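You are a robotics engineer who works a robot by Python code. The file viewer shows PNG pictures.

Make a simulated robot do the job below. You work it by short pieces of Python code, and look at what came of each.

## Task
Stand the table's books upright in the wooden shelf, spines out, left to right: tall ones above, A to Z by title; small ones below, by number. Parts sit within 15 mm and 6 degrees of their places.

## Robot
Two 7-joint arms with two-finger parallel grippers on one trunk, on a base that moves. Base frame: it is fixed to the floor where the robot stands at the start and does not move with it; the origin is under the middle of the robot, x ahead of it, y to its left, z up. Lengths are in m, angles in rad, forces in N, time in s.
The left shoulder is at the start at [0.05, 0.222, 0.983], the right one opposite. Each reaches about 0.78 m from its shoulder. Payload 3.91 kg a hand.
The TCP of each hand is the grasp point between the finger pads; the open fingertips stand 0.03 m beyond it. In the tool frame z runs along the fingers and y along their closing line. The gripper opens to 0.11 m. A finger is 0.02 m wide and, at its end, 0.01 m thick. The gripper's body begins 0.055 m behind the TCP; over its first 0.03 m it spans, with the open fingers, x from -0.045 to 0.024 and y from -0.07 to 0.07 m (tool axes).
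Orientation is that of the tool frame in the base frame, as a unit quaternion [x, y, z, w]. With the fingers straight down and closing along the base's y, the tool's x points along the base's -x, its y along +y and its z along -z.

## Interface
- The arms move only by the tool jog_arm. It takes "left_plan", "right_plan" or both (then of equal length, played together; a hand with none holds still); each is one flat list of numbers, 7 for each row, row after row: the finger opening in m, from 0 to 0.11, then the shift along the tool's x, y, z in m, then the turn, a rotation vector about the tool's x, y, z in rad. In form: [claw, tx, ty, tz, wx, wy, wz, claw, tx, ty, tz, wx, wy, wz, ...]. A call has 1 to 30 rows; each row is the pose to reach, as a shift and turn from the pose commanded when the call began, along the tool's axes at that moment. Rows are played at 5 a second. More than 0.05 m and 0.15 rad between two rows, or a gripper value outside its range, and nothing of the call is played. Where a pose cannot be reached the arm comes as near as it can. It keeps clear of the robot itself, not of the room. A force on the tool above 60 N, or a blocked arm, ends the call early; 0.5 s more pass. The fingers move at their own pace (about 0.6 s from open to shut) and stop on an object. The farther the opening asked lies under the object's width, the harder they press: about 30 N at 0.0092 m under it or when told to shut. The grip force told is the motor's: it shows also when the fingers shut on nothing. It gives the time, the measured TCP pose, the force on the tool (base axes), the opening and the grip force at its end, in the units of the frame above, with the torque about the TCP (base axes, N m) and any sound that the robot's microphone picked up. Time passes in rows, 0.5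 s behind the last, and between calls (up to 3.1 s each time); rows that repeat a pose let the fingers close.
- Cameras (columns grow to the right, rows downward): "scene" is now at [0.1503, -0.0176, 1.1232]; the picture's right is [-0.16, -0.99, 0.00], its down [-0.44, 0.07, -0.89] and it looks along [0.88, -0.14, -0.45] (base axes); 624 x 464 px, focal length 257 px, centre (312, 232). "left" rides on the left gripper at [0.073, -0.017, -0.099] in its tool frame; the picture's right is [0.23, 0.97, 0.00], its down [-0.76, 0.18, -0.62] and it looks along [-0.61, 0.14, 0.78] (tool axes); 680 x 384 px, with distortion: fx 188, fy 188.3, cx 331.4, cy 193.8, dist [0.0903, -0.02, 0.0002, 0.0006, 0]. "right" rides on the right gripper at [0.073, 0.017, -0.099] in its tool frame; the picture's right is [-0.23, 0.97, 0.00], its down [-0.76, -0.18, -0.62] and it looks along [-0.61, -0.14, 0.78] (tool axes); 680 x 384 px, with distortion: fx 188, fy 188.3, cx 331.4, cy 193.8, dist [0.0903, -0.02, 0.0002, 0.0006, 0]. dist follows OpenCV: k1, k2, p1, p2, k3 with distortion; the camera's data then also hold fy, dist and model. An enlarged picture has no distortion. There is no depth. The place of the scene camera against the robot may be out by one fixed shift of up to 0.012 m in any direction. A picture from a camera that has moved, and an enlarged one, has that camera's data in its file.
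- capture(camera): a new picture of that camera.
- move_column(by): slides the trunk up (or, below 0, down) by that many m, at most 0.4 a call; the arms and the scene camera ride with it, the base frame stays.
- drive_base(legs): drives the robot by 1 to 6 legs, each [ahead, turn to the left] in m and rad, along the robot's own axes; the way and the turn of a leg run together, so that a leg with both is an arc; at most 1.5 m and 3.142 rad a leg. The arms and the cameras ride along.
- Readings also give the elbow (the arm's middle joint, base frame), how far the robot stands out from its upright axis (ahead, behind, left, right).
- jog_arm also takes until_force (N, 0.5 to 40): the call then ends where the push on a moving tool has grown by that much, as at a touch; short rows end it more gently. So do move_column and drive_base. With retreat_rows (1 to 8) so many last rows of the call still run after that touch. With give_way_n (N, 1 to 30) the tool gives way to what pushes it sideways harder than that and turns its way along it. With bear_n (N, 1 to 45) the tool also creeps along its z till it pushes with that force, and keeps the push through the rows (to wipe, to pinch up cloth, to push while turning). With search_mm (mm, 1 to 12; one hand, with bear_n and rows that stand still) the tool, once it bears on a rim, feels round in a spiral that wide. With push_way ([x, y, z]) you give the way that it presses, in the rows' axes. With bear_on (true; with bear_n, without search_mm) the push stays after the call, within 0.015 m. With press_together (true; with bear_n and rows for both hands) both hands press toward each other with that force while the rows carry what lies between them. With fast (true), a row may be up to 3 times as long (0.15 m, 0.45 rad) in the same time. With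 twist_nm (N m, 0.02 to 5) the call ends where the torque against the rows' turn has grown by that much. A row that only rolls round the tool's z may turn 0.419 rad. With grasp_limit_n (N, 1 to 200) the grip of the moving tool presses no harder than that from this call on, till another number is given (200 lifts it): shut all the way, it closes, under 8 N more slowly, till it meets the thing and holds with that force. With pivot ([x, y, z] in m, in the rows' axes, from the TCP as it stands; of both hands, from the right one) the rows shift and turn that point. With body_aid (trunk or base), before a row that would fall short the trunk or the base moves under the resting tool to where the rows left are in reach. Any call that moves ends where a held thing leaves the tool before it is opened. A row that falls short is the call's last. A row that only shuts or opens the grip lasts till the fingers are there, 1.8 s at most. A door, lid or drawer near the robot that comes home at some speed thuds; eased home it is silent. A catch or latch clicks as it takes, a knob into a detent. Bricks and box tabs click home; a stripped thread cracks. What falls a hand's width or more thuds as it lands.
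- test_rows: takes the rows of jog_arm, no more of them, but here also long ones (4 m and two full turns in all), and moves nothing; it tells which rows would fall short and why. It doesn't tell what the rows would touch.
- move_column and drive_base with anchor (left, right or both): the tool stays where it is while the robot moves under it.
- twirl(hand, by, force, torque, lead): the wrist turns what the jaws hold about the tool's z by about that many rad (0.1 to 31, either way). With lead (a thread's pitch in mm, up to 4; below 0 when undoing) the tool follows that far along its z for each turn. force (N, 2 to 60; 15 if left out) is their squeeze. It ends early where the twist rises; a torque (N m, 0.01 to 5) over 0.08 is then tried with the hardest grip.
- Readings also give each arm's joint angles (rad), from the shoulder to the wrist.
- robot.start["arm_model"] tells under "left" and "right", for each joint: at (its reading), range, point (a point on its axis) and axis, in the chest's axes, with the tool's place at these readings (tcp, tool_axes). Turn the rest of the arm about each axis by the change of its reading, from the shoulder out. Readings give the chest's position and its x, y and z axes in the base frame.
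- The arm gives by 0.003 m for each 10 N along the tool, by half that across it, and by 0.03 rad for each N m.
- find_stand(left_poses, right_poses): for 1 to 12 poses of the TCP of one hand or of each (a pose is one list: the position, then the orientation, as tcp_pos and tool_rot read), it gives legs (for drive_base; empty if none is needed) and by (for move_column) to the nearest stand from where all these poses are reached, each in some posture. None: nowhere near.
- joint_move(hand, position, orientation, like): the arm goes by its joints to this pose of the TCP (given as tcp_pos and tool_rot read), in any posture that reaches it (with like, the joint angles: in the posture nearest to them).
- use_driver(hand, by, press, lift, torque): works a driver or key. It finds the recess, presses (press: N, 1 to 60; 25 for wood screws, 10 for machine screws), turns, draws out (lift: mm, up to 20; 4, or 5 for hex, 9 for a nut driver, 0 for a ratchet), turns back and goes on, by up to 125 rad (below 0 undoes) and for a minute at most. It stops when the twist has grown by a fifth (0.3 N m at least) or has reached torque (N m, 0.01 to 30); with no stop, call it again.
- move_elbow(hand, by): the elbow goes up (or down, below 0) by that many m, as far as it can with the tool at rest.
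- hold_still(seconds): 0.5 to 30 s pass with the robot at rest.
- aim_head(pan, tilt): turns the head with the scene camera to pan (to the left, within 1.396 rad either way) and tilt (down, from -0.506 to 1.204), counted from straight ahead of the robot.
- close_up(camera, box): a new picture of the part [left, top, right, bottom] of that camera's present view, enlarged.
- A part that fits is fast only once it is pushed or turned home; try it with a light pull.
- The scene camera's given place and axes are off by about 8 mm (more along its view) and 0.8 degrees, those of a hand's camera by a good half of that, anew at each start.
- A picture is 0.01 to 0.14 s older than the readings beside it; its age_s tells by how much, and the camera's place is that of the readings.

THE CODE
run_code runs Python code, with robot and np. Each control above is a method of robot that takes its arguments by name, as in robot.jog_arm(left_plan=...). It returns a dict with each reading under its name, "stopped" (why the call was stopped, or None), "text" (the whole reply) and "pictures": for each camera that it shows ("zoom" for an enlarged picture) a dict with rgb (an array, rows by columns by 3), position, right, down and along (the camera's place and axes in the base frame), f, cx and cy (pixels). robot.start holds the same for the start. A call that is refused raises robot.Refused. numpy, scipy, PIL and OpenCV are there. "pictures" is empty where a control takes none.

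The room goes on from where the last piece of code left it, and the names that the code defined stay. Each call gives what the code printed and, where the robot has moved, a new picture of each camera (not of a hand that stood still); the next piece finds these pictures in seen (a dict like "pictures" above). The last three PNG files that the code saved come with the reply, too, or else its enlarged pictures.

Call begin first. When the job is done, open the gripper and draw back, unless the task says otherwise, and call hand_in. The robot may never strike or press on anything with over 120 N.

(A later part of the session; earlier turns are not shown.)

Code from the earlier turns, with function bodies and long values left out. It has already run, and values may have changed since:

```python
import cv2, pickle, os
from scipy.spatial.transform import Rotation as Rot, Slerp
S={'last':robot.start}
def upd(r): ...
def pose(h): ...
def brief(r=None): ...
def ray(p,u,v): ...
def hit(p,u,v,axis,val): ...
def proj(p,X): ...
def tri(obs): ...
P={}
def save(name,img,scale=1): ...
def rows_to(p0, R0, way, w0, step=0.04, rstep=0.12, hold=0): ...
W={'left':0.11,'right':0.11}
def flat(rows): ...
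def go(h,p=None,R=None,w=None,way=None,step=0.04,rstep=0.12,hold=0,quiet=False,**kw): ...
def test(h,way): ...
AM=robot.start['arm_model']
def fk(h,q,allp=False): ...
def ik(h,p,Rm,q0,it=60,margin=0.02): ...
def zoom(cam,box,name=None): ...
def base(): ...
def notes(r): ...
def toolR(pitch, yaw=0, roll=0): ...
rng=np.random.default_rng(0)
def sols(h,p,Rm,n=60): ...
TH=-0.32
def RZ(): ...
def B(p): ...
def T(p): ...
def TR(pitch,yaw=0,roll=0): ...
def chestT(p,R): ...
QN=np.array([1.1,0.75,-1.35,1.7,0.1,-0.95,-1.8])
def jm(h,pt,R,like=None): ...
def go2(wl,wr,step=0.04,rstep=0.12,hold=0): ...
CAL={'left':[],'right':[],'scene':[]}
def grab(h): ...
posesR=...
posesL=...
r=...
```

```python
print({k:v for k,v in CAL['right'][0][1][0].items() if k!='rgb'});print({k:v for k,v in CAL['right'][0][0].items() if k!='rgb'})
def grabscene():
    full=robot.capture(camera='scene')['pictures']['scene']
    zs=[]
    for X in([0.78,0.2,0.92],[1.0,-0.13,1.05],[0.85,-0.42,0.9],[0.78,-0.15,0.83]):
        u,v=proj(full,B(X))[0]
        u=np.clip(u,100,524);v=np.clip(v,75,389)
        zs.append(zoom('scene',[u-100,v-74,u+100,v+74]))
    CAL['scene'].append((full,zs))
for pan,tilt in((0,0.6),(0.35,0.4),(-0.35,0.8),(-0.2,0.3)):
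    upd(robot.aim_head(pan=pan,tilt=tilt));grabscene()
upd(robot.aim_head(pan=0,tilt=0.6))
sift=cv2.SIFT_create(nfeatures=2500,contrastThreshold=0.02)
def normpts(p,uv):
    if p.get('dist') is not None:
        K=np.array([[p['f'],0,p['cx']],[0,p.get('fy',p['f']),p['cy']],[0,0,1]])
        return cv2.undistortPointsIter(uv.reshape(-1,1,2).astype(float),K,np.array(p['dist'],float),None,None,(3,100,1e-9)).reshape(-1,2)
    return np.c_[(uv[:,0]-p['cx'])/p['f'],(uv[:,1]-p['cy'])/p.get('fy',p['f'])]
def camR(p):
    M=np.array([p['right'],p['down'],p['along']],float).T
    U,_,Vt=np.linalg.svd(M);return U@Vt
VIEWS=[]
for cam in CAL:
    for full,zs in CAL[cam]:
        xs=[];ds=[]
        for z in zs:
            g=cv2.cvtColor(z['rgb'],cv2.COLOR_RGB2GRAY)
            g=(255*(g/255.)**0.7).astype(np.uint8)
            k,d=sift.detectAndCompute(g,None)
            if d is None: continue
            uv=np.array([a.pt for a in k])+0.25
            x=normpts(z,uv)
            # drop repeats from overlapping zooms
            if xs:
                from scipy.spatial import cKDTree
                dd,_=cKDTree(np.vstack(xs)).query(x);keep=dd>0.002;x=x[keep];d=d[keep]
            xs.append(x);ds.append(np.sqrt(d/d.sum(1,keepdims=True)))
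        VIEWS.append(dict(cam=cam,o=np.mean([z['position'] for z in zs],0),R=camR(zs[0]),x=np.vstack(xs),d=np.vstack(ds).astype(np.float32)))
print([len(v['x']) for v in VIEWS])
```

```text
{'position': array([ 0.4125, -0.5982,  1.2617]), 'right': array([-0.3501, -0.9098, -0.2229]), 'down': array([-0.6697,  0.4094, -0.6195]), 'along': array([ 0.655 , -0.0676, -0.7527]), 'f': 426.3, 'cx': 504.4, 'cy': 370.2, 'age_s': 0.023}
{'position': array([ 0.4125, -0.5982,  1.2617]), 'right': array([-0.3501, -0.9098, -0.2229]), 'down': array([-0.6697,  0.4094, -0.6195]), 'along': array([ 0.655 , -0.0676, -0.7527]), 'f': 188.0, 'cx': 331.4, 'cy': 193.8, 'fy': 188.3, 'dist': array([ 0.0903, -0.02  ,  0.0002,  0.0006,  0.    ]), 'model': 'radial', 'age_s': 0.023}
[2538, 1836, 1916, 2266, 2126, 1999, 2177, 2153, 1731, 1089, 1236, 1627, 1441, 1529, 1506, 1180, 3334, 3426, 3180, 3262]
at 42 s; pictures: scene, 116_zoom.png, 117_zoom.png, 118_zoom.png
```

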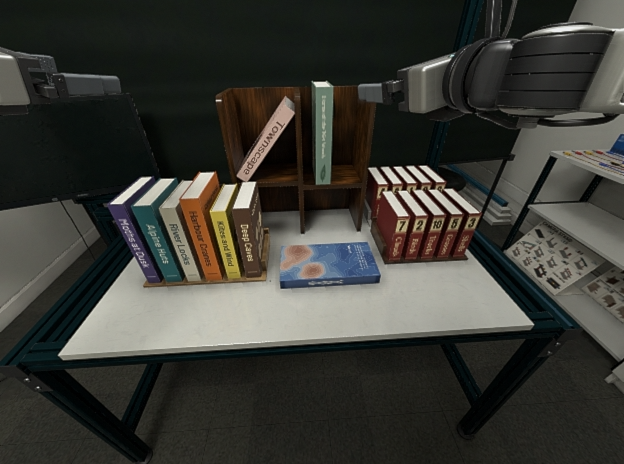

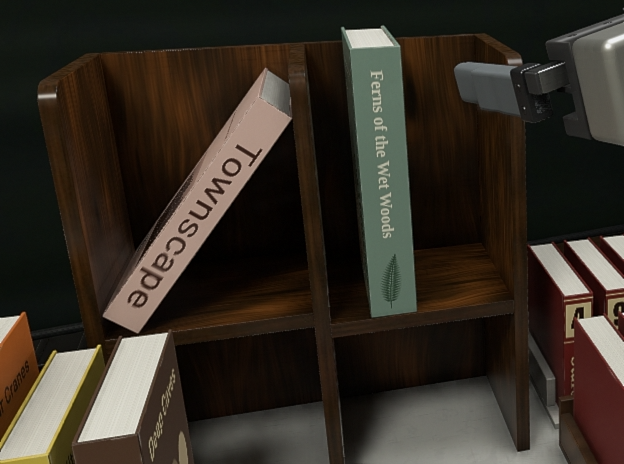

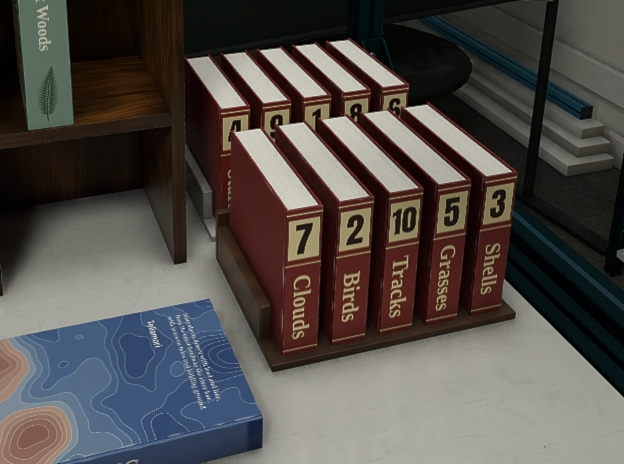

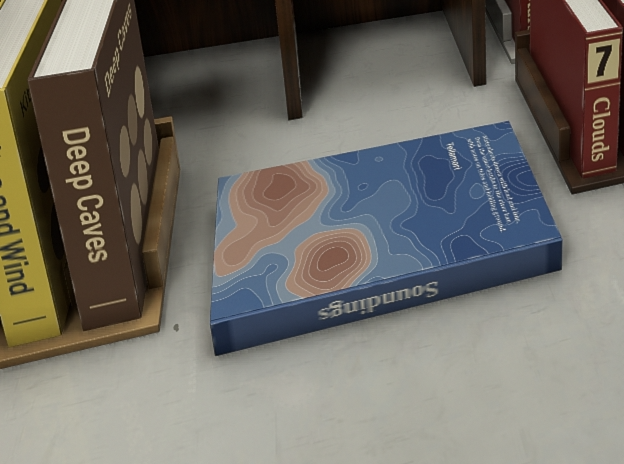

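```python
from scipy.optimize import least_squares
import scipy.sparse as sp
bf=cv2.BFMatcher()
PAIRS=[]
for i in range(len(VIEWS)):
    for j in range(i+1,len(VIEWS)):
        a,b=VIEWS[i],VIEWS[j]
        m=bf.knnMatch(a['d'],b['d'],k=2)
        m=np.array([(x.queryIdx,x.trainIdx) for x,y in m if x.distance<0.72*y.distance])
        if len(m)<5: continue
        da=np.c_[a['x'][m[:,0]],np.ones(len(m))]@a['R'].T;db=np.c_[b['x'][m[:,1]],np.ones(len(m))]@b['R'].T
        da/=np.linalg.norm(da,axis=1)[:,None];db/=np.linalg.norm(db,axis=1)[:,None]
        bl=b['o']-a['o']
        if np.linalg.norm(bl)<0.06: continue
        c=(da*db).sum(1);ta=((da@bl)-c*(db@bl))/(1-c*c+1e-12);tb=ta*c-db@bl
        Xa=a['o']+ta[:,None]*da;Xb=b['o']+tb[:,None]*db
        err=np.linalg.norm(Xa-Xb,axis=1)/np.maximum(ta,0.1)
        ok=(ta>0.22)&(tb>0.22)&(ta<3)&(err<0.04)
        for k in np.where(ok)[0]: PAIRS.append((i,m[k,0],j,m[k,1]))
PAIRS=np.array(PAIRS);print(len(PAIRS))
CAMS=['left','right','scene'];ci=np.array([CAMS.index(v['cam']) for v in VIEWS])
O=np.array([v['o'] for v in VIEWS]);RR=np.array([v['R'] for v in VIEWS])
xa=np.array([np.r_[VIEWS[i]['x'][k],1] for i,k,j,l in PAIRS]);xb=np.array([np.r_[VIEWS[j]['x'][l],1] for i,k,j,l in PAIRS])
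xa/=np.linalg.norm(xa,axis=1)[:,None];xb/=np.linalg.norm(xb,axis=1)[:,None]
nv=len(VIEWS)
def unpack(z):
    g=z[:18].reshape(3,6);d=z[18:].reshape(nv,6)
    Rn=RR@Rot.from_rotvec(g[ci,:3]+d[:,:3]).as_matrix();On=O+np.einsum('nij,nj->ni',RR,g[ci,3:])+d[:,3:]
    return Rn,On
def epi(z,sel):
    Rn,On=unpack(z);I,J=PAIRS[sel,0],PAIRS[sel,2]
    da=np.einsum('nij,nj->ni',Rn[I],xa[sel]);db=np.einsum('nij,nj->ni',Rn[J],xb[sel]);bl=On[J]-On[I];bl/=np.linalg.norm(bl,axis=1)[:,None]
    na=np.cross(bl,da);nb=np.cross(bl,db)
    return (na*db).sum(1)/np.sqrt((na**2).sum(1)+(nb**2).sum(1))
pri=np.r_[np.tile([0.01]*3+[0.006]*3,3),np.tile([0.0015]*3+[0.0006]*3,nv)]
z=np.zeros(18+6*nv);sel=np.ones(len(PAIRS),bool)
for sc in(0.008,0.003,0.0012,0.0008):
    for it in range(3):
        e=epi(z,sel);w=1/np.sqrt(1+(e/sc)**2)
        s=least_squares(lambda z:np.r_[w*epi(z,sel)/sc/1.5,z/pri],z,max_nfev=4,x_scale=pri);z=s.x
    e=epi(z,sel);print(sc,np.median(np.abs(e)),(np.abs(e)<0.002).mean())
print(z[:18].reshape(3,6));print(np.sqrt(np.diag(np.linalg.inv(s.jac.T@s.jac)))[:18].reshape(3,6));print(z[18:].reshape(nv,6).std(0))
import collections
print(collections.Counter((ci[i],ci[j]) for (i,k,j,l),g in zip(PAIRS,np.abs(e)<0.002) if g))
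```

```text
8693
0.008 0.0004737070932393909 0.8543655815023582
0.003 0.0003605873048964395 0.8573564937305879
0.0012 0.0003243372011693615 0.8588519498447026
0.0008 0.0003162445828258088 0.8581617393304958
[[ 0.0013 -0.0029  0.0061  0.0039  0.0007  0.0073]
 [ 0.0027 -0.0022 -0.0032 -0.0014 -0.001   0.0048]
 [-0.0063  0.0082  0.0171 -0.003   0.0045  0.0036]]
[[0.0012 0.0012 0.0012 0.0007 0.0008 0.0007]
 [0.0012 0.0012 0.0012 0.0006 0.0007 0.0008]
 [0.0013 0.0012 0.0013 0.0007 0.0008 0.0009]]
[0.0009 0.0007 0.0007 0.0004 0.0005 0.0003]
Counter({(np.int64(0), np.int64(0)): 2918, (np.int64(1), np.int64(1)): 1390, (np.int64(2), np.int64(2)): 962, (np.int64(1), np.int64(2)): 950, (np.int64(0), np.int64(2)): 820, (np.int64(0), np.int64(1)): 420})
at 42 s; pictures: none, as the robot has not moved
```

```python
G={c:z[:18].reshape(3,6)[i].copy() for i,c in enumerate(CAMS)}
Rn,On=unpack(z)
good=np.abs(e)<0.0012
I,J=PAIRS[good,0],PAIRS[good,2]
da=np.einsum('nij,nj->ni',Rn[I],xa[good]);db=np.einsum('nij,nj->ni',Rn[J],xb[good]);bl=On[J]-On[I]
c=(da*db).sum(1);ta=((da*bl).sum(1)-c*(db*bl).sum(1))/(1-c*c);tb=ta*c-(db*bl).sum(1)
XB=((On[I]+ta[:,None]*da)+(On[J]+tb[:,None]*db))[c<np.cos(0.2)]/2
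def cal(p,cam):
    R=camR(p);g=G[cam];Rn=RZ().inv().as_matrix()@R@Rot.from_rotvec(g[:3]).as_matrix()
    q=dict(p);q['position']=T(p['position']+R@g[3:]);q['right'],q['down'],q['along']=Rn.T;return q
def plotxy(X,ax,ay,rx,ry,name,sc=1400,col=None):
    w=int(abs(rx[1]-rx[0])*sc);h=int(abs(ry[1]-ry[0])*sc);im=np.full((h,w,3),255,np.uint8)
    fx=lambda a:int((a-rx[0])/(rx[1]-rx[0])*w);fy=lambda a:int((a-ry[0])/(ry[1]-ry[0])*h)
    for a in np.arange(np.ceil(min(rx)*20)/20,max(rx),0.05):
        cv2.line(im,(fx(a),0),(fx(a),h),(220,220,220),1);cv2.putText(im,'%.2f'%a,(fx(a)+2,12),0,0.4,(0,0,0))
    for a in np.arange(np.ceil(min(ry)*20)/20,max(ry),0.05):
        cv2.line(im,(0,fy(a)),(w,fy(a)),(220,220,220),1);cv2.putText(im,'%.2f'%a,(2,fy(a)-2),0,0.4,(0,0,0))
    for x in X:
        t=np.clip((x[2]-0.78)/0.45,0,1);cv2.circle(im,(fx(x[ax]),fy(x[ay])),1,(int(255*t),0,int(255*(1-t))),-1)
    save(name,im)
XT=T(XB);print(len(XT))
plotxy(XT[XT[:,2]>0.7],1,0,(0.4,-0.65),(1.2,0.55),'top',sc=1200)
```

```text
3626
at 42 s; pictures: top.png
```

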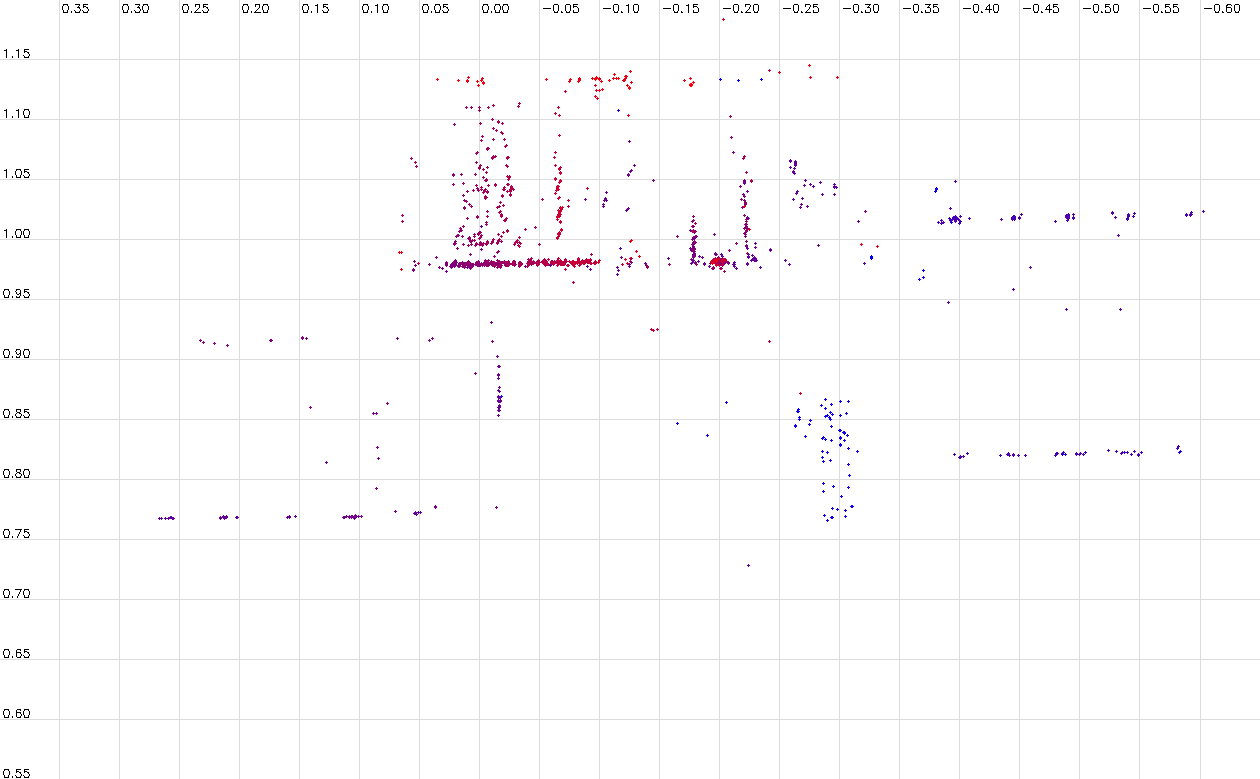

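```python
def fitline(X):
    a=np.polyfit(X[:,1],X[:,0],1)
    for _ in range(5):
        e=X[:,0]-np.polyval(a,X[:,1]);k=np.abs(e)<max(0.001,2*np.median(np.abs(e)));a=np.polyfit(X[k,1],X[k,0],1)
    return a,k.sum()
def box(X,u,v,z=(0,9)): return X[(X[:,0]>u[0])&(X[:,0]<u[1])&(X[:,1]>v[0])&(X[:,1]<v[1])&(X[:,2]>z[0])&(X[:,2]<z[1])]
for nm,u,v in(('tall',(0.76,0.78),(0.0,0.3)),('sm1',(0.81,0.83),(-0.62,-0.38)),('sm2',(1.01,1.03),(-0.62,-0.38)),('town',(0.97,0.99),(-0.1,0.03)),('back',(1.125,1.14),(-0.33,0.06))):
    print(nm,fitline(box(XT,u,v)))
TH=-0.306
XT=T(XB)
for nm,u,v in(('tall',(0.76,0.79),(0.0,0.3)),('sm1',(0.80,0.83),(-0.62,-0.38)),('sm2',(1.0,1.03),(-0.62,-0.38)),('town',(0.97,0.99),(-0.1,0.03)),('ferns',(0.97,0.99),(-0.23,-0.2)),('back',(1.125,1.14),(-0.33,0.06))):
    X=box(XT,u,v);print(nm,fitline(X),np.median(X[:,0]))
print('flat top z',np.median(box(XT,(0.75,0.87),(-0.33,-0.26))[:,2]))
def rect(ps,axis,val,rx,ry,sc=2500,name=None,grid=0.01,gamma=0.7):
    # orthographic view of the plane; axis 0: x=v,y=z ; axis 2: x=v,y=u ; axis 1: x=u,y=z
    if isinstance(ps,dict):ps=[ps]
    w=int(abs(rx[1]-rx[0])*sc);h=int(abs(ry[1]-ry[0])*sc)
    a,b=np.meshgrid(rx[0]+(np.arange(w)+.5)/w*(rx[1]-rx[0]),ry[0]+(np.arange(h)+.5)/h*(ry[1]-ry[0]))
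    c=np.full_like(a,val);X=np.stack({0:(c,a,b),2:(b,a,c),1:(a,c,b)}[axis],-1).reshape(-1,3)
    im=np.zeros((h,w,3),np.uint8)
    for p in ps:
        uv=(proj(p,X)-0.5).reshape(h,w,2).astype(np.float32);H,Wd=p['rgb'].shape[:2]
        ok=(uv[...,0]>=0)&(uv[...,0]<=Wd-1)&(uv[...,1]>=0)&(uv[...,1]<=H-1)&(((X-p['position'])@p['along']).reshape(h,w)>0)
        im[ok]=cv2.remap(p['rgb'],uv[...,0],uv[...,1],cv2.INTER_CUBIC)[ok]
    im=(255*(im/255.)**gamma).astype(np.uint8);raw=im.copy()
    fx=lambda a:int((a-rx[0])/(rx[1]-rx[0])*w);fy=lambda a:int((a-ry[0])/(ry[1]-ry[0])*h)
    if grid:
        ov=im.copy()
        ks=[k for k in range(int(np.ceil(min(rx)/grid)),int(np.floor(max(rx)/grid))+1)];ls=[k for k in range(int(np.ceil(min(ry)/grid)),int(np.floor(max(ry)/grid))+1)]
        for k in ks:
            if k%5==0:cv2.line(ov,(fx(k*grid),0),(fx(k*grid),h),(0,255,255),1)
        for k in ls:
            if k%5==0:cv2.line(ov,(0,fy(k*grid)),(w,fy(k*grid)),(0,255,255),1)
        im=cv2.addWeighted(im,0.7,ov,0.3,0)
        for k in ks:
            cv2.line(im,(fx(k*grid),0),(fx(k*grid),6),(255,255,0),1)
            if k%5==0:cv2.putText(im,'%.2f'%(k*grid),(fx(k*grid)+2,18),0,0.42,(255,255,0))
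        for k in ls:
            cv2.line(im,(0,fy(k*grid)),(6,fy(k*grid)),(255,255,0),1)
            if k%5==0:cv2.putText(im,'%.2f'%(k*grid),(8,fy(k*grid)-2),0,0.42,(255,255,0))
    if name:save(name,im)
    return im
def shots(cam,pts,pad=12,maxz=None):
    # calibrated zoom that covers the given table-frame points
    full=cal(robot.capture(camera=cam)['pictures'][cam],cam);uv=proj(full,np.array(pts,float));H,Wd=full['rgb'].shape[:2]
    b=[max(0,uv[:,0].min()-pad),max(0,uv[:,1].min()-pad),min(Wd,uv[:,0].max()+pad),min(H,uv[:,1].max()+pad)]
    return cal(zoom(cam,b),cam)
def quad(u,v0,v1,z0,z1): return [[u,v0,z0],[u,v1,z0],[u,v0,z1],[u,v1,z1]]
def tiles(cam,u,v0,v1,z0,z1,nv=2,nz=1):
    vs=np.linspace(v0,v1,nv+1);zs=np.linspace(z0,z1,nz+1)
    return [shots(cam,quad(u,vs[i],vs[i+1],zs[j],zs[j+1]),pad=3) for i in range(nv) for j in range(nz)]
rect(tiles('scene',0.98,0.08,-0.37,0.78,1.26,2,2),0,0.979,(0.08,-0.37),(1.26,0.78),2000,'shelf')
rect(tiles('scene',0.771,0.30,-0.05,0.78,1.06,2,2),0,0.771,(0.30,-0.05),(1.06,0.78),2500,'tall')
rect(tiles('scene',0.815,-0.37,-0.65,0.78,0.98,2,1),0,0.8145,(-0.37,-0.65),(0.98,0.78),3000,'small')
```

```text
tall (array([-0.0079,  0.7697]), np.int64(78))
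sm1 (array([-0.0228,  0.8099]), np.int64(51))
sm2 (array([-0.0237,  1.0075]), np.int64(95))
town (array([-0.0209,  0.9795]), np.int64(1013))
back (array([-0.007 ,  1.1332]), np.int64(55))
tall (array([0.0061, 0.7697]), np.int64(78)) 0.770798060335574
sm1 (array([-0.0088,  0.8098]), np.int64(51)) 0.8140818768973095
sm2 (array([-0.0097,  1.0073]), np.int64(95)) 1.0118661112109535
town (array([-0.0067,  0.9794]), np.int64(902)) 0.9796372725694384
ferns (array([0.0218, 0.9835]), np.int64(926)) 0.9788149089240806
back (array([0.007 , 1.1332]), np.int64(55)) 1.1324677458478047
flat top z 0.810973746953068
at 42 s; pictures: shelf.png, tall.png, small.png
```

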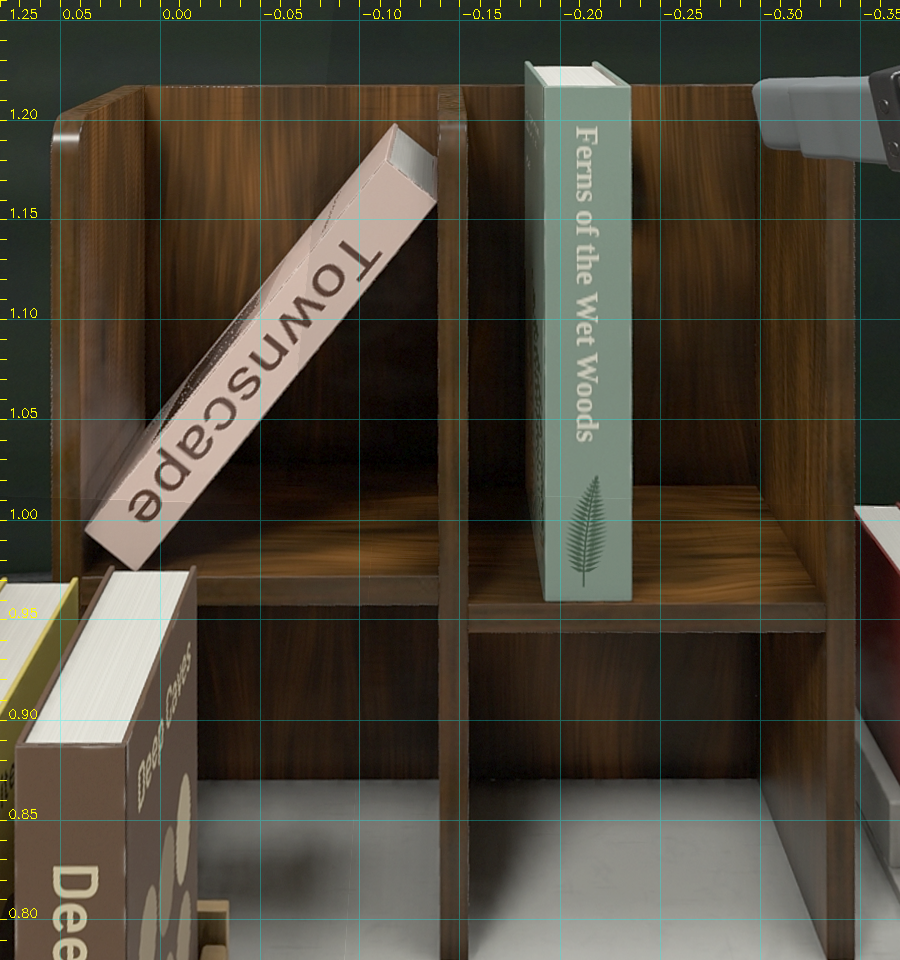

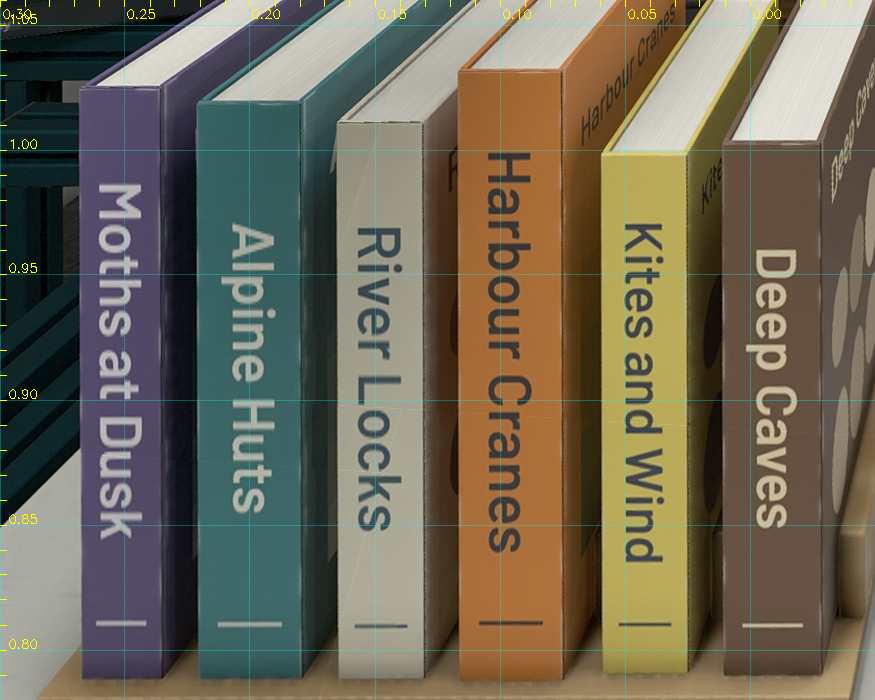

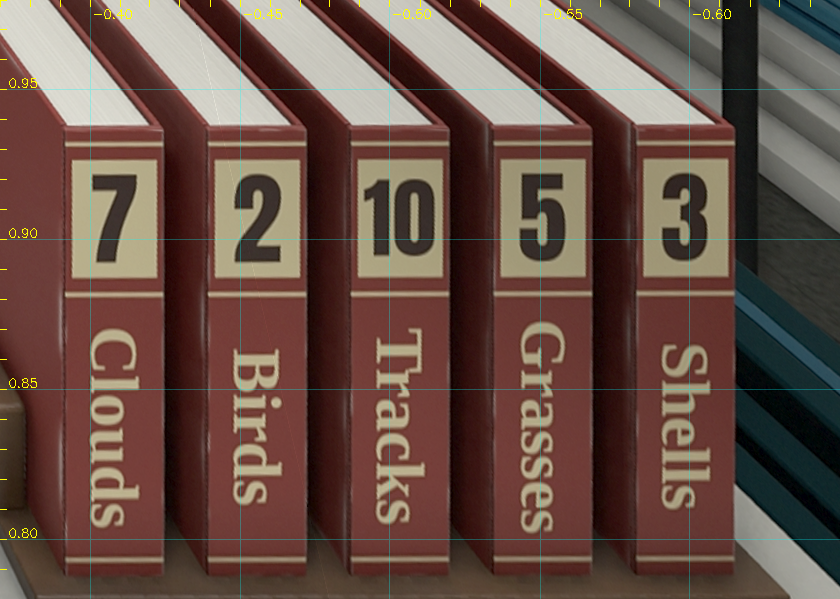

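```python
def tpose(h):
    p,R=pose(h);return T(p),RZ().inv()*R
def intool(p,h):
    o,R=tpose(h);q=dict(p);q['position']=R.inv().apply(p['position']-o)
    for k in('right','down','along'):q[k]=R.inv().apply(p[k])
    return q
brief()
a=intool(cal(zoom('right',[400,120,570,260]),'right'),'right');b=intool(cal(zoom('right',[150,150,300,290]),'right'),'right')
print(a['position'])
rect([a,b],0,0.010,(-0.09,0.09),(0.05,-0.06),5000,'fing')
def tilesz(cam,zv,v0,v1,u0,u1,nv=2,nu=1):
    vs=np.linspace(v0,v1,nv+1);us=np.linspace(u0,u1,nu+1)
    return [shots(cam,[[us[j+a],vs[i+b],zv] for a in(0,1) for b in(0,1)],pad=3) for i in range(nv) for j in range(nu)]
rect(tilesz('scene',0.9375,-0.35,-0.65,0.78,1.17,2,2),2,0.9375,(-0.35,-0.65),(1.17,0.78),2200,'smalltop')
rect(tilesz('scene',0.811,0.0,-0.38,0.68,1.0,2,2),2,0.811,(0.0,-0.38),(1.0,0.68),2200,'flat')
```

```text
t 42.2 stopped None
  left [ 0.7224 -0.0412  1.2665] [ 0.672 -0.319  0.649  0.159] F [-1.3, -0.8, -0.7] T [0.03, -0.02, 0.01] w 0.1101 g 0.1
  right [ 0.5715 -0.5015  1.2507] [0.737 0.066 0.668 0.075] F [-0.5, 0.8, -0.2] T [0.01, 0.03, 0.03] w 0.1101 g 0.0
[ 0.0699  0.0176 -0.0932]
at 42 s; pictures: fing.png, smalltop.png, flat.png
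```

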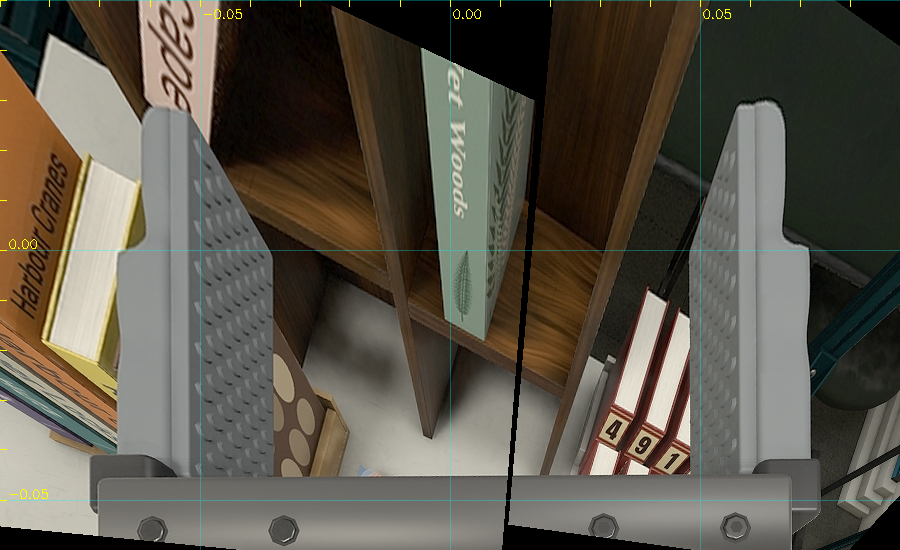

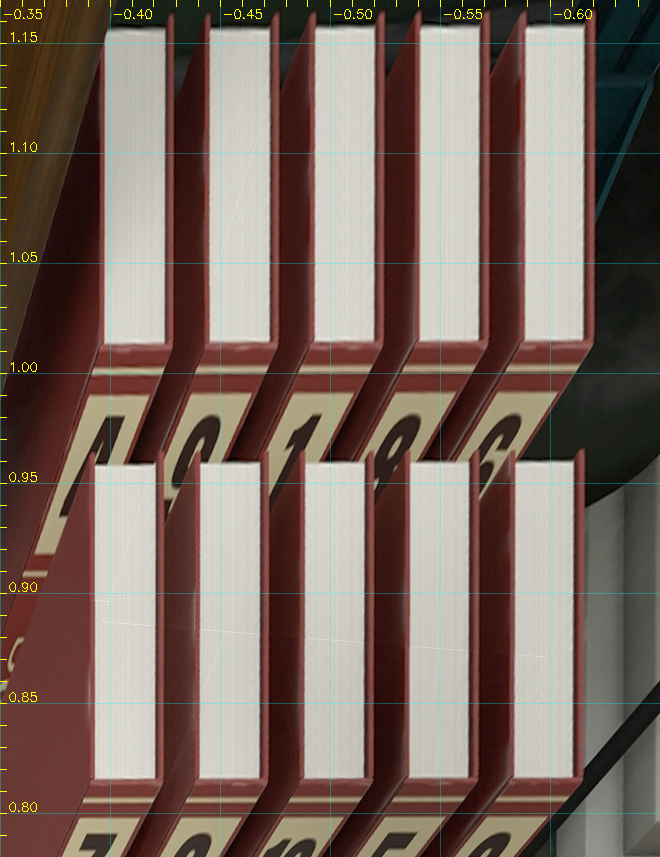

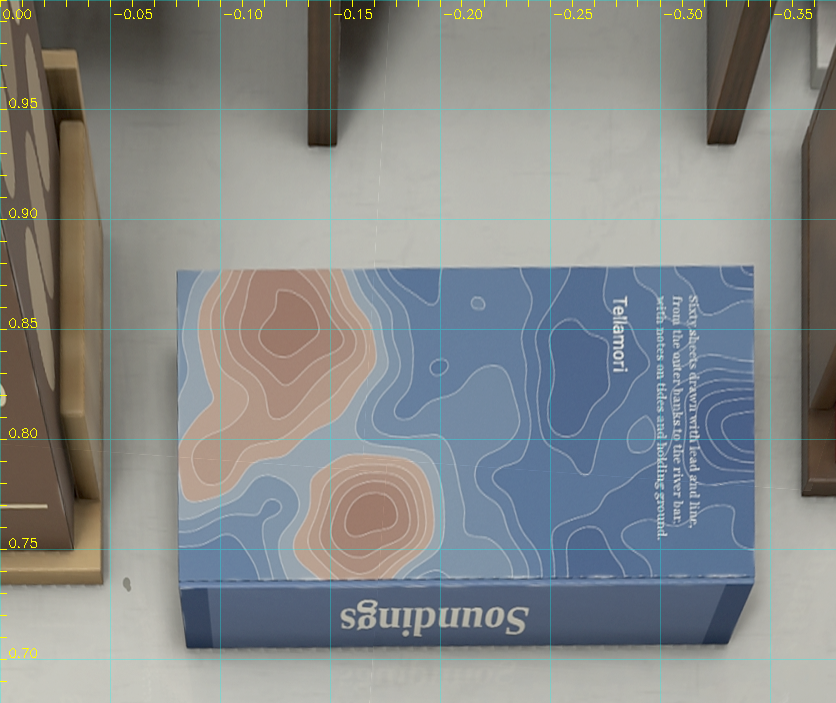

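```python
a=intool(cal(zoom('left',[380,150,550,290]),'left'),'left');b=intool(cal(zoom('left',[110,110,280,260]),'left'),'left')
print(a['position'])
rect([a,b],0,0.010,(-0.09,0.09),(0.05,-0.06),5000,'fing')
def checked(h,way):
    t=test(h,way)
    if 'short' in t: print('TEST',t);return False
    return True
def gt(h,pt=None,pitch=None,yaw=0,roll=0,w=None,R=None,**kw):
    way=[(None if pt is None else B(pt),R if R is not None else (None if pitch is None else TR(pitch,yaw,roll)),w)]
    return gw(h,way,**kw)
def gw(h,way,step=0.04,rstep=0.12,hold=1,check=True,quiet=False,**kw):
    rows=rows_to(*pose(h),way,W[h],step,rstep,hold);assert len(rows)<=30,len(rows)
    if check:
        t=robot.test_rows(**{h+'_plan':flat(rows)})['text']
        if 'short' in t: raise RuntimeError(t)
    r=upd(robot.jog_arm(**{h+'_plan':flat(rows)},**kw));W[h]=rows[-1][0]
    if not quiet or r['stopped']:st(h)
    ex=[l for l in r['text'].split('\n') if not any(l.startswith(k) for k in('time_s','left_','right_','trunk travel','robot x','stands out','chest','head pan','left joints allow','right joints allow'))]
    if ex:print('   NOTE',ex)
    return r
def ang(h):
    p,R=tpose(h);y,pi,ro=(R*toolR(0).inv()).as_euler('ZYX');return pi,y,ro
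def st(h):
    r=S['last'];p,R=tpose(h)
    print(h,'p',p,'pyr',np.round(ang(h),3),'F',T(r[h+'_force']).round(1),'T',T(r[h+'_ft_torque']).round(2),'w',r[h+'_gripper_width'],'g',r[h+'_grasp_force'],'stop',r['stopped'])
print(S['last']['left_joint angles'],S['last']['right_joint angles'])
jm('left',[0.66,0.25,1.20],TR(0.3))
gt('right',[0.70,-0.20,1.08],0.5,w=0.045)
```

```text
[ 0.0689 -0.0121 -0.0945]
[2.264, 1.306, -1.988, 1.761, 1.449, -0.346, -3.011] [2.147, 0.85, -1.946, 1.897, -2.669, 0.635, 1.316]
ik [ 1.45  1.49 -1.12  1.98  0.93 -0.81 -2.38] 0.0001
left [0.66   0.2495 1.2016] [2.086, 1.489, -1.787, 1.972, 0.937, -0.778, -2.335]
right p [ 0.7028 -0.2063  1.0762] pyr [0.504 0.003 0.003] F [-0.4 -0.   0. ] T [-0.    0.01 -0.03] w 0.0454 g 0.1 stop None
at 46 s; pictures: scene, right, left, fing.png
```

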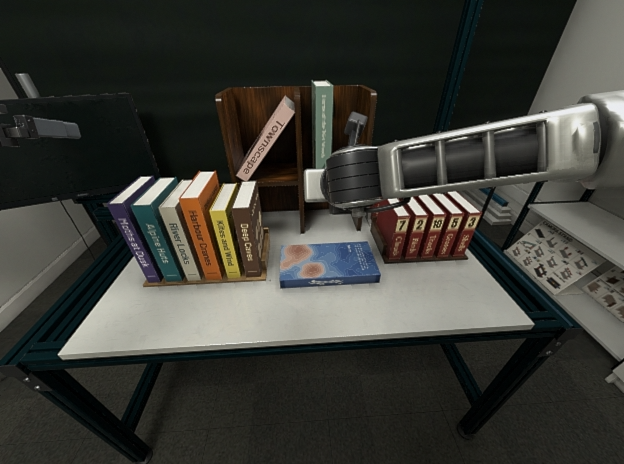

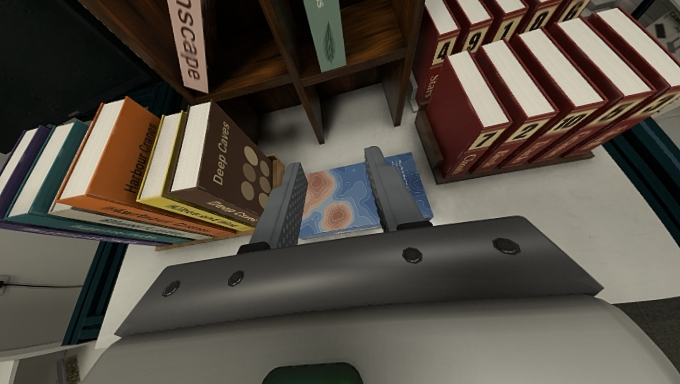

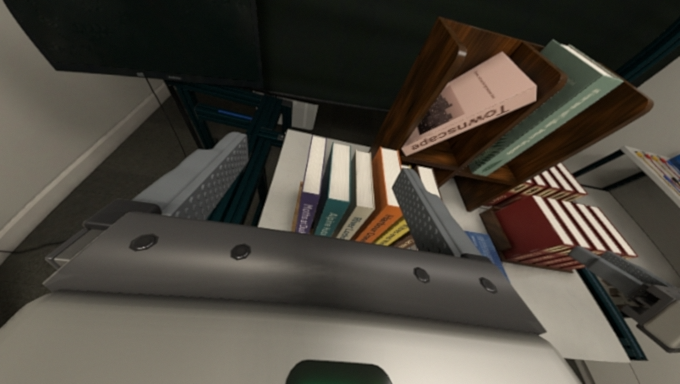

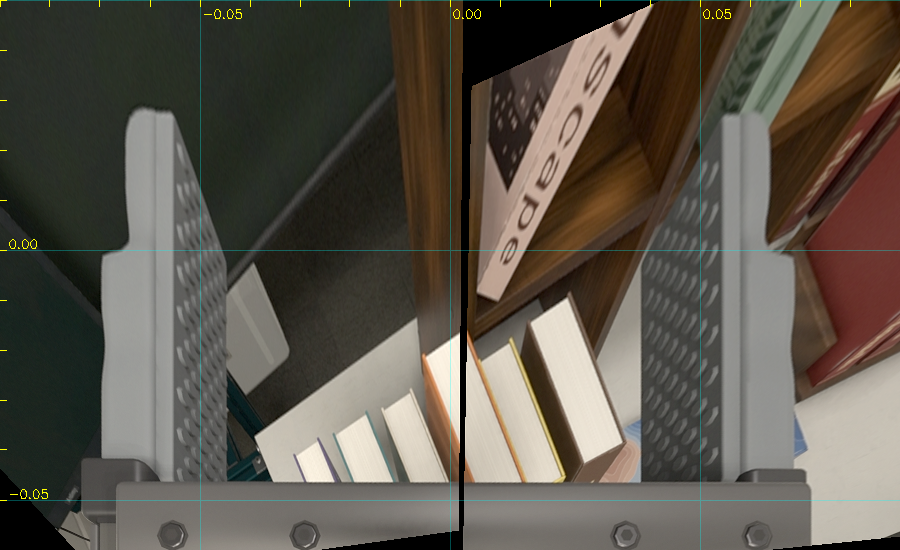

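```python
print(S['last']['right_joint angles'],S['last']['chest position'])
for i in range(2):
    upd(robot.hold_still(seconds=0.5));st('right');print(S['last']['right_joint angles'],S['last']['chest position'])
a=intool(cal(zoom('right',[220,130,450,270]),'right'),'right')
print(a['position'])
rect([a],0,0.010,(-0.05,0.05),(0.05,-0.06),5000,'fing')
c=np.array(S['last']['chest position']);C=np.array(S['last']['chest axes'])
for h in('left','right'):
    p,R=fk(h,S['last'][h+'_joint angles']);print(T(C.T@p+c),tpose(h)[0])
```

```text
[1.862, 0.368, -1.916, 1.728, -2.464, 1.148, 1.66] [0.0698, -0.1641, 1.1635]
right p [ 0.7029 -0.206   1.0765] pyr [0.504 0.003 0.003] F [-0.6 -0.2  1.6] T [0.   0.   0.03] w 0.0454 g 0.0 stop None
[1.862, 0.37, -1.916, 1.73, -2.464, 1.147, 1.658] [0.07, -0.1639, 1.1635]
right p [ 0.7029 -0.2061  1.0766] pyr [0.504 0.003 0.003] F [-0.3  0.2  0.8] T [0.03 0.02 0.02] w 0.0454 g 0.1 stop None
[1.862, 0.37, -1.916, 1.73, -2.464, 1.147, 1.658] [0.07, -0.1639, 1.1635]
[ 0.0699  0.0137 -0.094 ]
[0.6598 0.2494 1.2008] [0.6599 0.2497 1.2017]
[ 0.7025 -0.2053  1.0749] [ 0.7029 -0.2061  1.0766]
at 47 s; pictures: scene, fing.png
```

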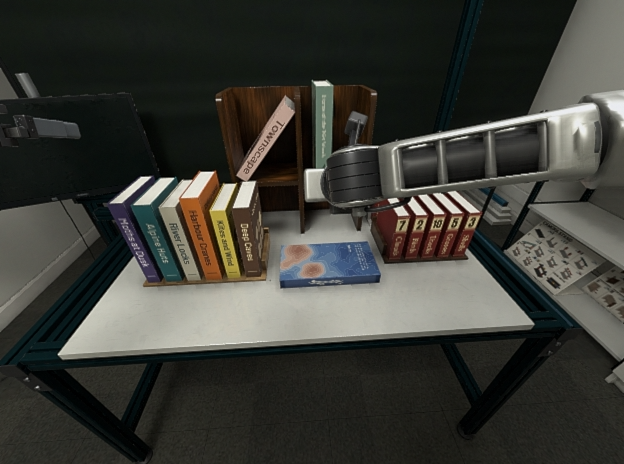

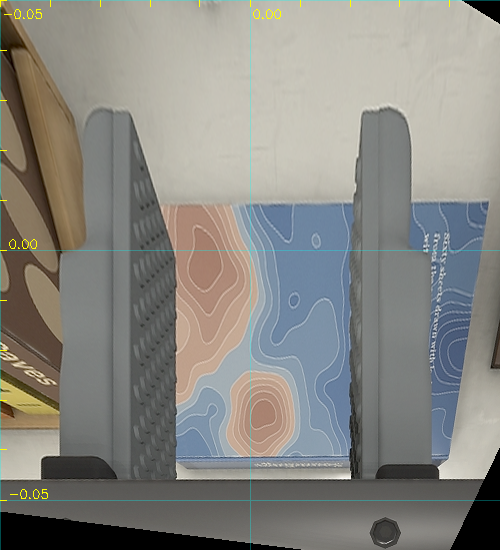

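```python
def rawcam(h):
    rr=robot.capture(camera=h);p=rr['pictures'][h];o,R=pose(h)
    return R.inv().apply(p['position']-o),R.inv().apply(p['along']),[k for k in rr.keys()][:5]
print(rawcam('right'),rawcam('left'))
jm('right',[0.70,-0.25,1.08],TR(0.5))
for pt in([0.70,-0.25,1.08],[0.72,-0.32,1.05],[0.72,-0.32,1.05],[0.70,-0.22,1.00],[0.70,-0.22,1.00]):
    gt('right',pt,0.5);print(rawcam('right')[:2],S['last']['right_joint angles'])
```

```text
(array([ 0.0717,  0.0156, -0.0984]), array([-0.6062, -0.1412,  0.7828]), ['stopped', 'text', 'taken', 'pictures']) (array([ 0.0713, -0.0181, -0.0979]), array([-0.6043,  0.1415,  0.784 ]), ['stopped', 'text', 'taken', 'pictures'])
ik [ 1.36  0.53 -1.29  1.81  0.44 -1.35 -1.94] 0.0
right [ 0.6992 -0.2511  1.0792] [1.379, 0.532, -1.3, 1.808, 0.459, -1.349, -1.936]
right p [ 0.6996 -0.2494  1.0812] pyr [ 0.495 -0.007 -0.009] F [-0.2 -0.3 -0.4] T [-0.01 -0.    0.03] w 0.0454 g 0.1 stop None
(array([ 0.0732,  0.0173, -0.0976]), array([-0.6053, -0.1446,  0.7827])) [1.382, 0.527, -1.306, 1.808, 0.45, -1.354, -1.937]
right p [ 0.7241 -0.3189  1.0503] pyr [0.502 0.006 0.005] F [-0.4 -0.1 -0.6] T [-0.03  0.    0.01] w 0.0454 g 0.1 stop None
(array([ 0.0727,  0.0169, -0.0978]), array([-0.607 , -0.1395,  0.7824])) [1.314, 0.693, -1.3, 1.756, 0.468, -1.136, -2.009]
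right p [ 0.7183 -0.3206  1.0499] pyr [0.501 0.003 0.003] F [-0.7  0.2  0.1] T [ 0.    0.   -0.03] w 0.0454 g 0.2 stop None
(array([ 0.0733,  0.0161, -0.0972]), array([-0.6074, -0.1411,  0.7817])) [1.312, 0.705, -1.299, 1.782, 0.466, -1.147, -2.002]
right p [ 0.6984 -0.2211  0.997 ] pyr [ 0.501 -0.005 -0.008] F [ 0.3 -0.2 -0.1] T [-0.05  0.04  0.01] w 0.0454 g 0.1 stop None
(array([ 0.075 ,  0.0172, -0.0996]), array([-0.6053, -0.142 ,  0.7832])) [1.229, 0.445, -1.386, 1.742, 0.253, -1.302, -1.831]
right p [ 0.6981 -0.2179  1.0003] pyr [0.501 0.    0.002] F [-0.6 -0.4 -0.6] T [ 0.01  0.01 -0.01] w 0.0454 g 0.0 stop None
(array([ 0.0741,  0.018 , -0.0972]), array([-0.608 , -0.1416,  0.7812])) [1.232, 0.44, -1.381, 1.738, 0.26, -1.3, -1.829]
at 56 s; pictures: scene, right
```

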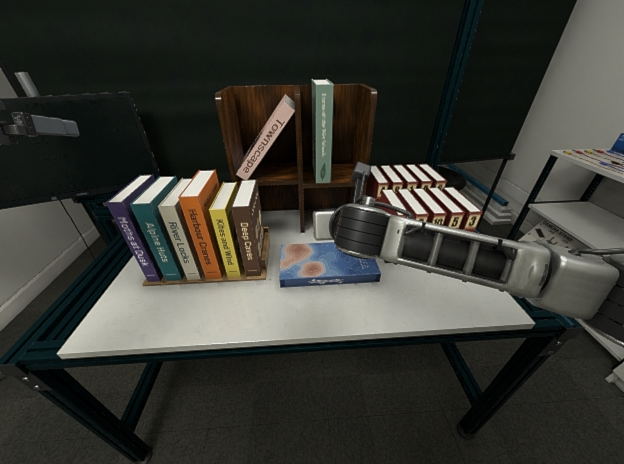

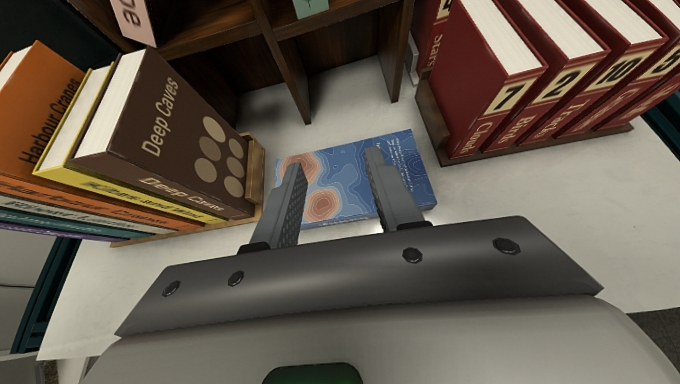

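```python
def camtool(h):
    s=1 if h=='right' else -1
    al=np.array([-0.6068,-0.1410*s,0.7822]);al/=np.linalg.norm(al);ri=np.array([-0.2265*s,0.974,0.0]);ri-=al*(ri@al);ri/=np.linalg.norm(ri)
    return np.array([0.073,0.017*s,-0.099]),np.array([ri,np.cross(al,ri),al]).T
def sources(h):
    r=S['last'];out=[pose(h)]
    c=np.array(r['chest position']);C=np.array(r['chest axes']);p,R=fk(h,r[h+'_joint angles']);out.append((C.T@p+c,Rot.from_matrix(C.T@R)))
    return out
gt('right',[0.68,-0.30,1.10],0.5)
a=shots('right',[[0.77,-0.04,0.78],[0.95,-0.04,0.78],[0.77,-0.04,0.87],[0.95,-0.04,0.87]],pad=15);save('a',a['rgb'])
b=shots('right',[[0.80,-0.38,0.78],[1.17,-0.38,0.78],[0.80,-0.38,0.87],[1.17,-0.38,0.87]],pad=10)
rect(a,1,-0.036,(1.0,0.74),(0.9,0.76),3000,'a')
rect(b,1,-0.380,(0.78,1.1),(0.9,0.76),2500,'b')
upd(robot.aim_head(pan=0,tilt=1.2))
```

```text
right p [ 0.6808 -0.3014  1.1038] pyr [0.501 0.003 0.003] F [ 0.8 -1.2  0.2] T [0.01 0.   0.01] w 0.0454 g 0.1 stop None
at 59 s; pictures: scene, right, a.png, b.png
```

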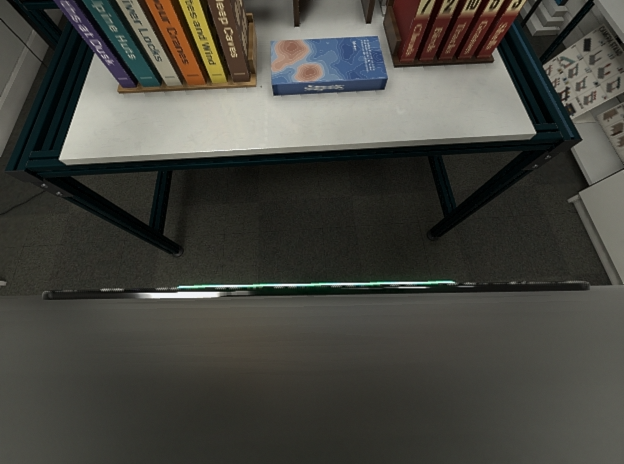

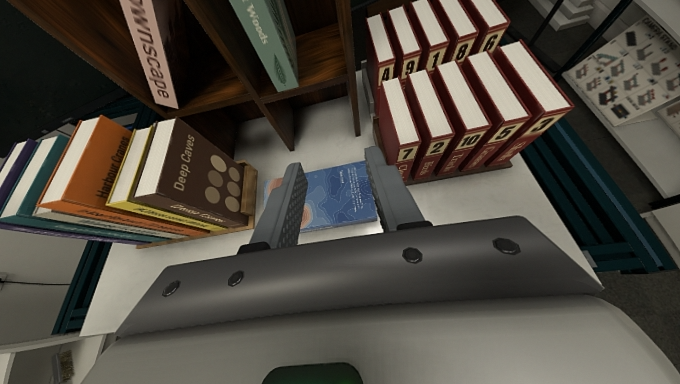

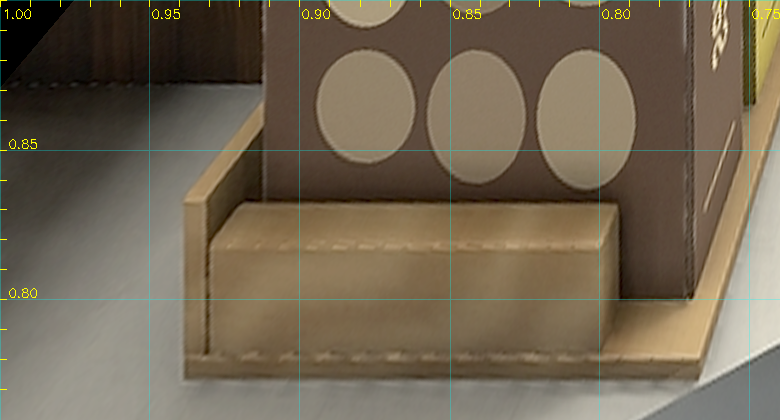

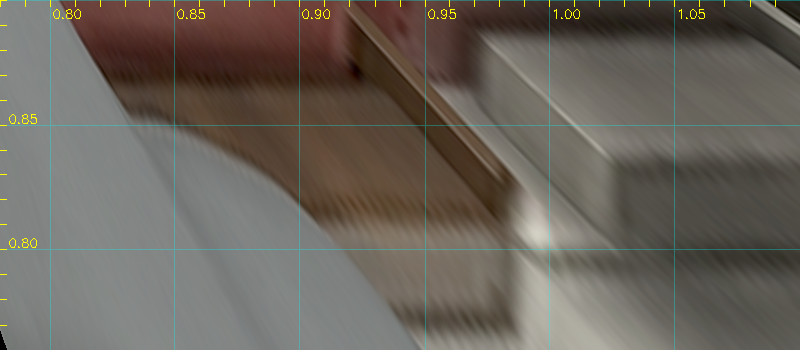

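```python
upd(robot.aim_head(pan=0,tilt=0.6))
gt('right',[0.50,-0.30,1.0],1.4,w=0.11)
print(S['last']['right_joint angles'],T(S['last']['right_elbow']))
```

```text
right p [ 0.4995 -0.3013  0.9963] pyr [ 1.396 -0.006 -0.01 ] F [-0.3 -0.1 -0.2] T [-0.02 -0.03  0.01] w 0.1104 g 0.0 stop None
[1.3, 0.764, -1.196, 2.14, 1.332, -1.777, -1.902] [ 0.3678 -0.5602  1.1105]
at 62 s; pictures: scene, right
```

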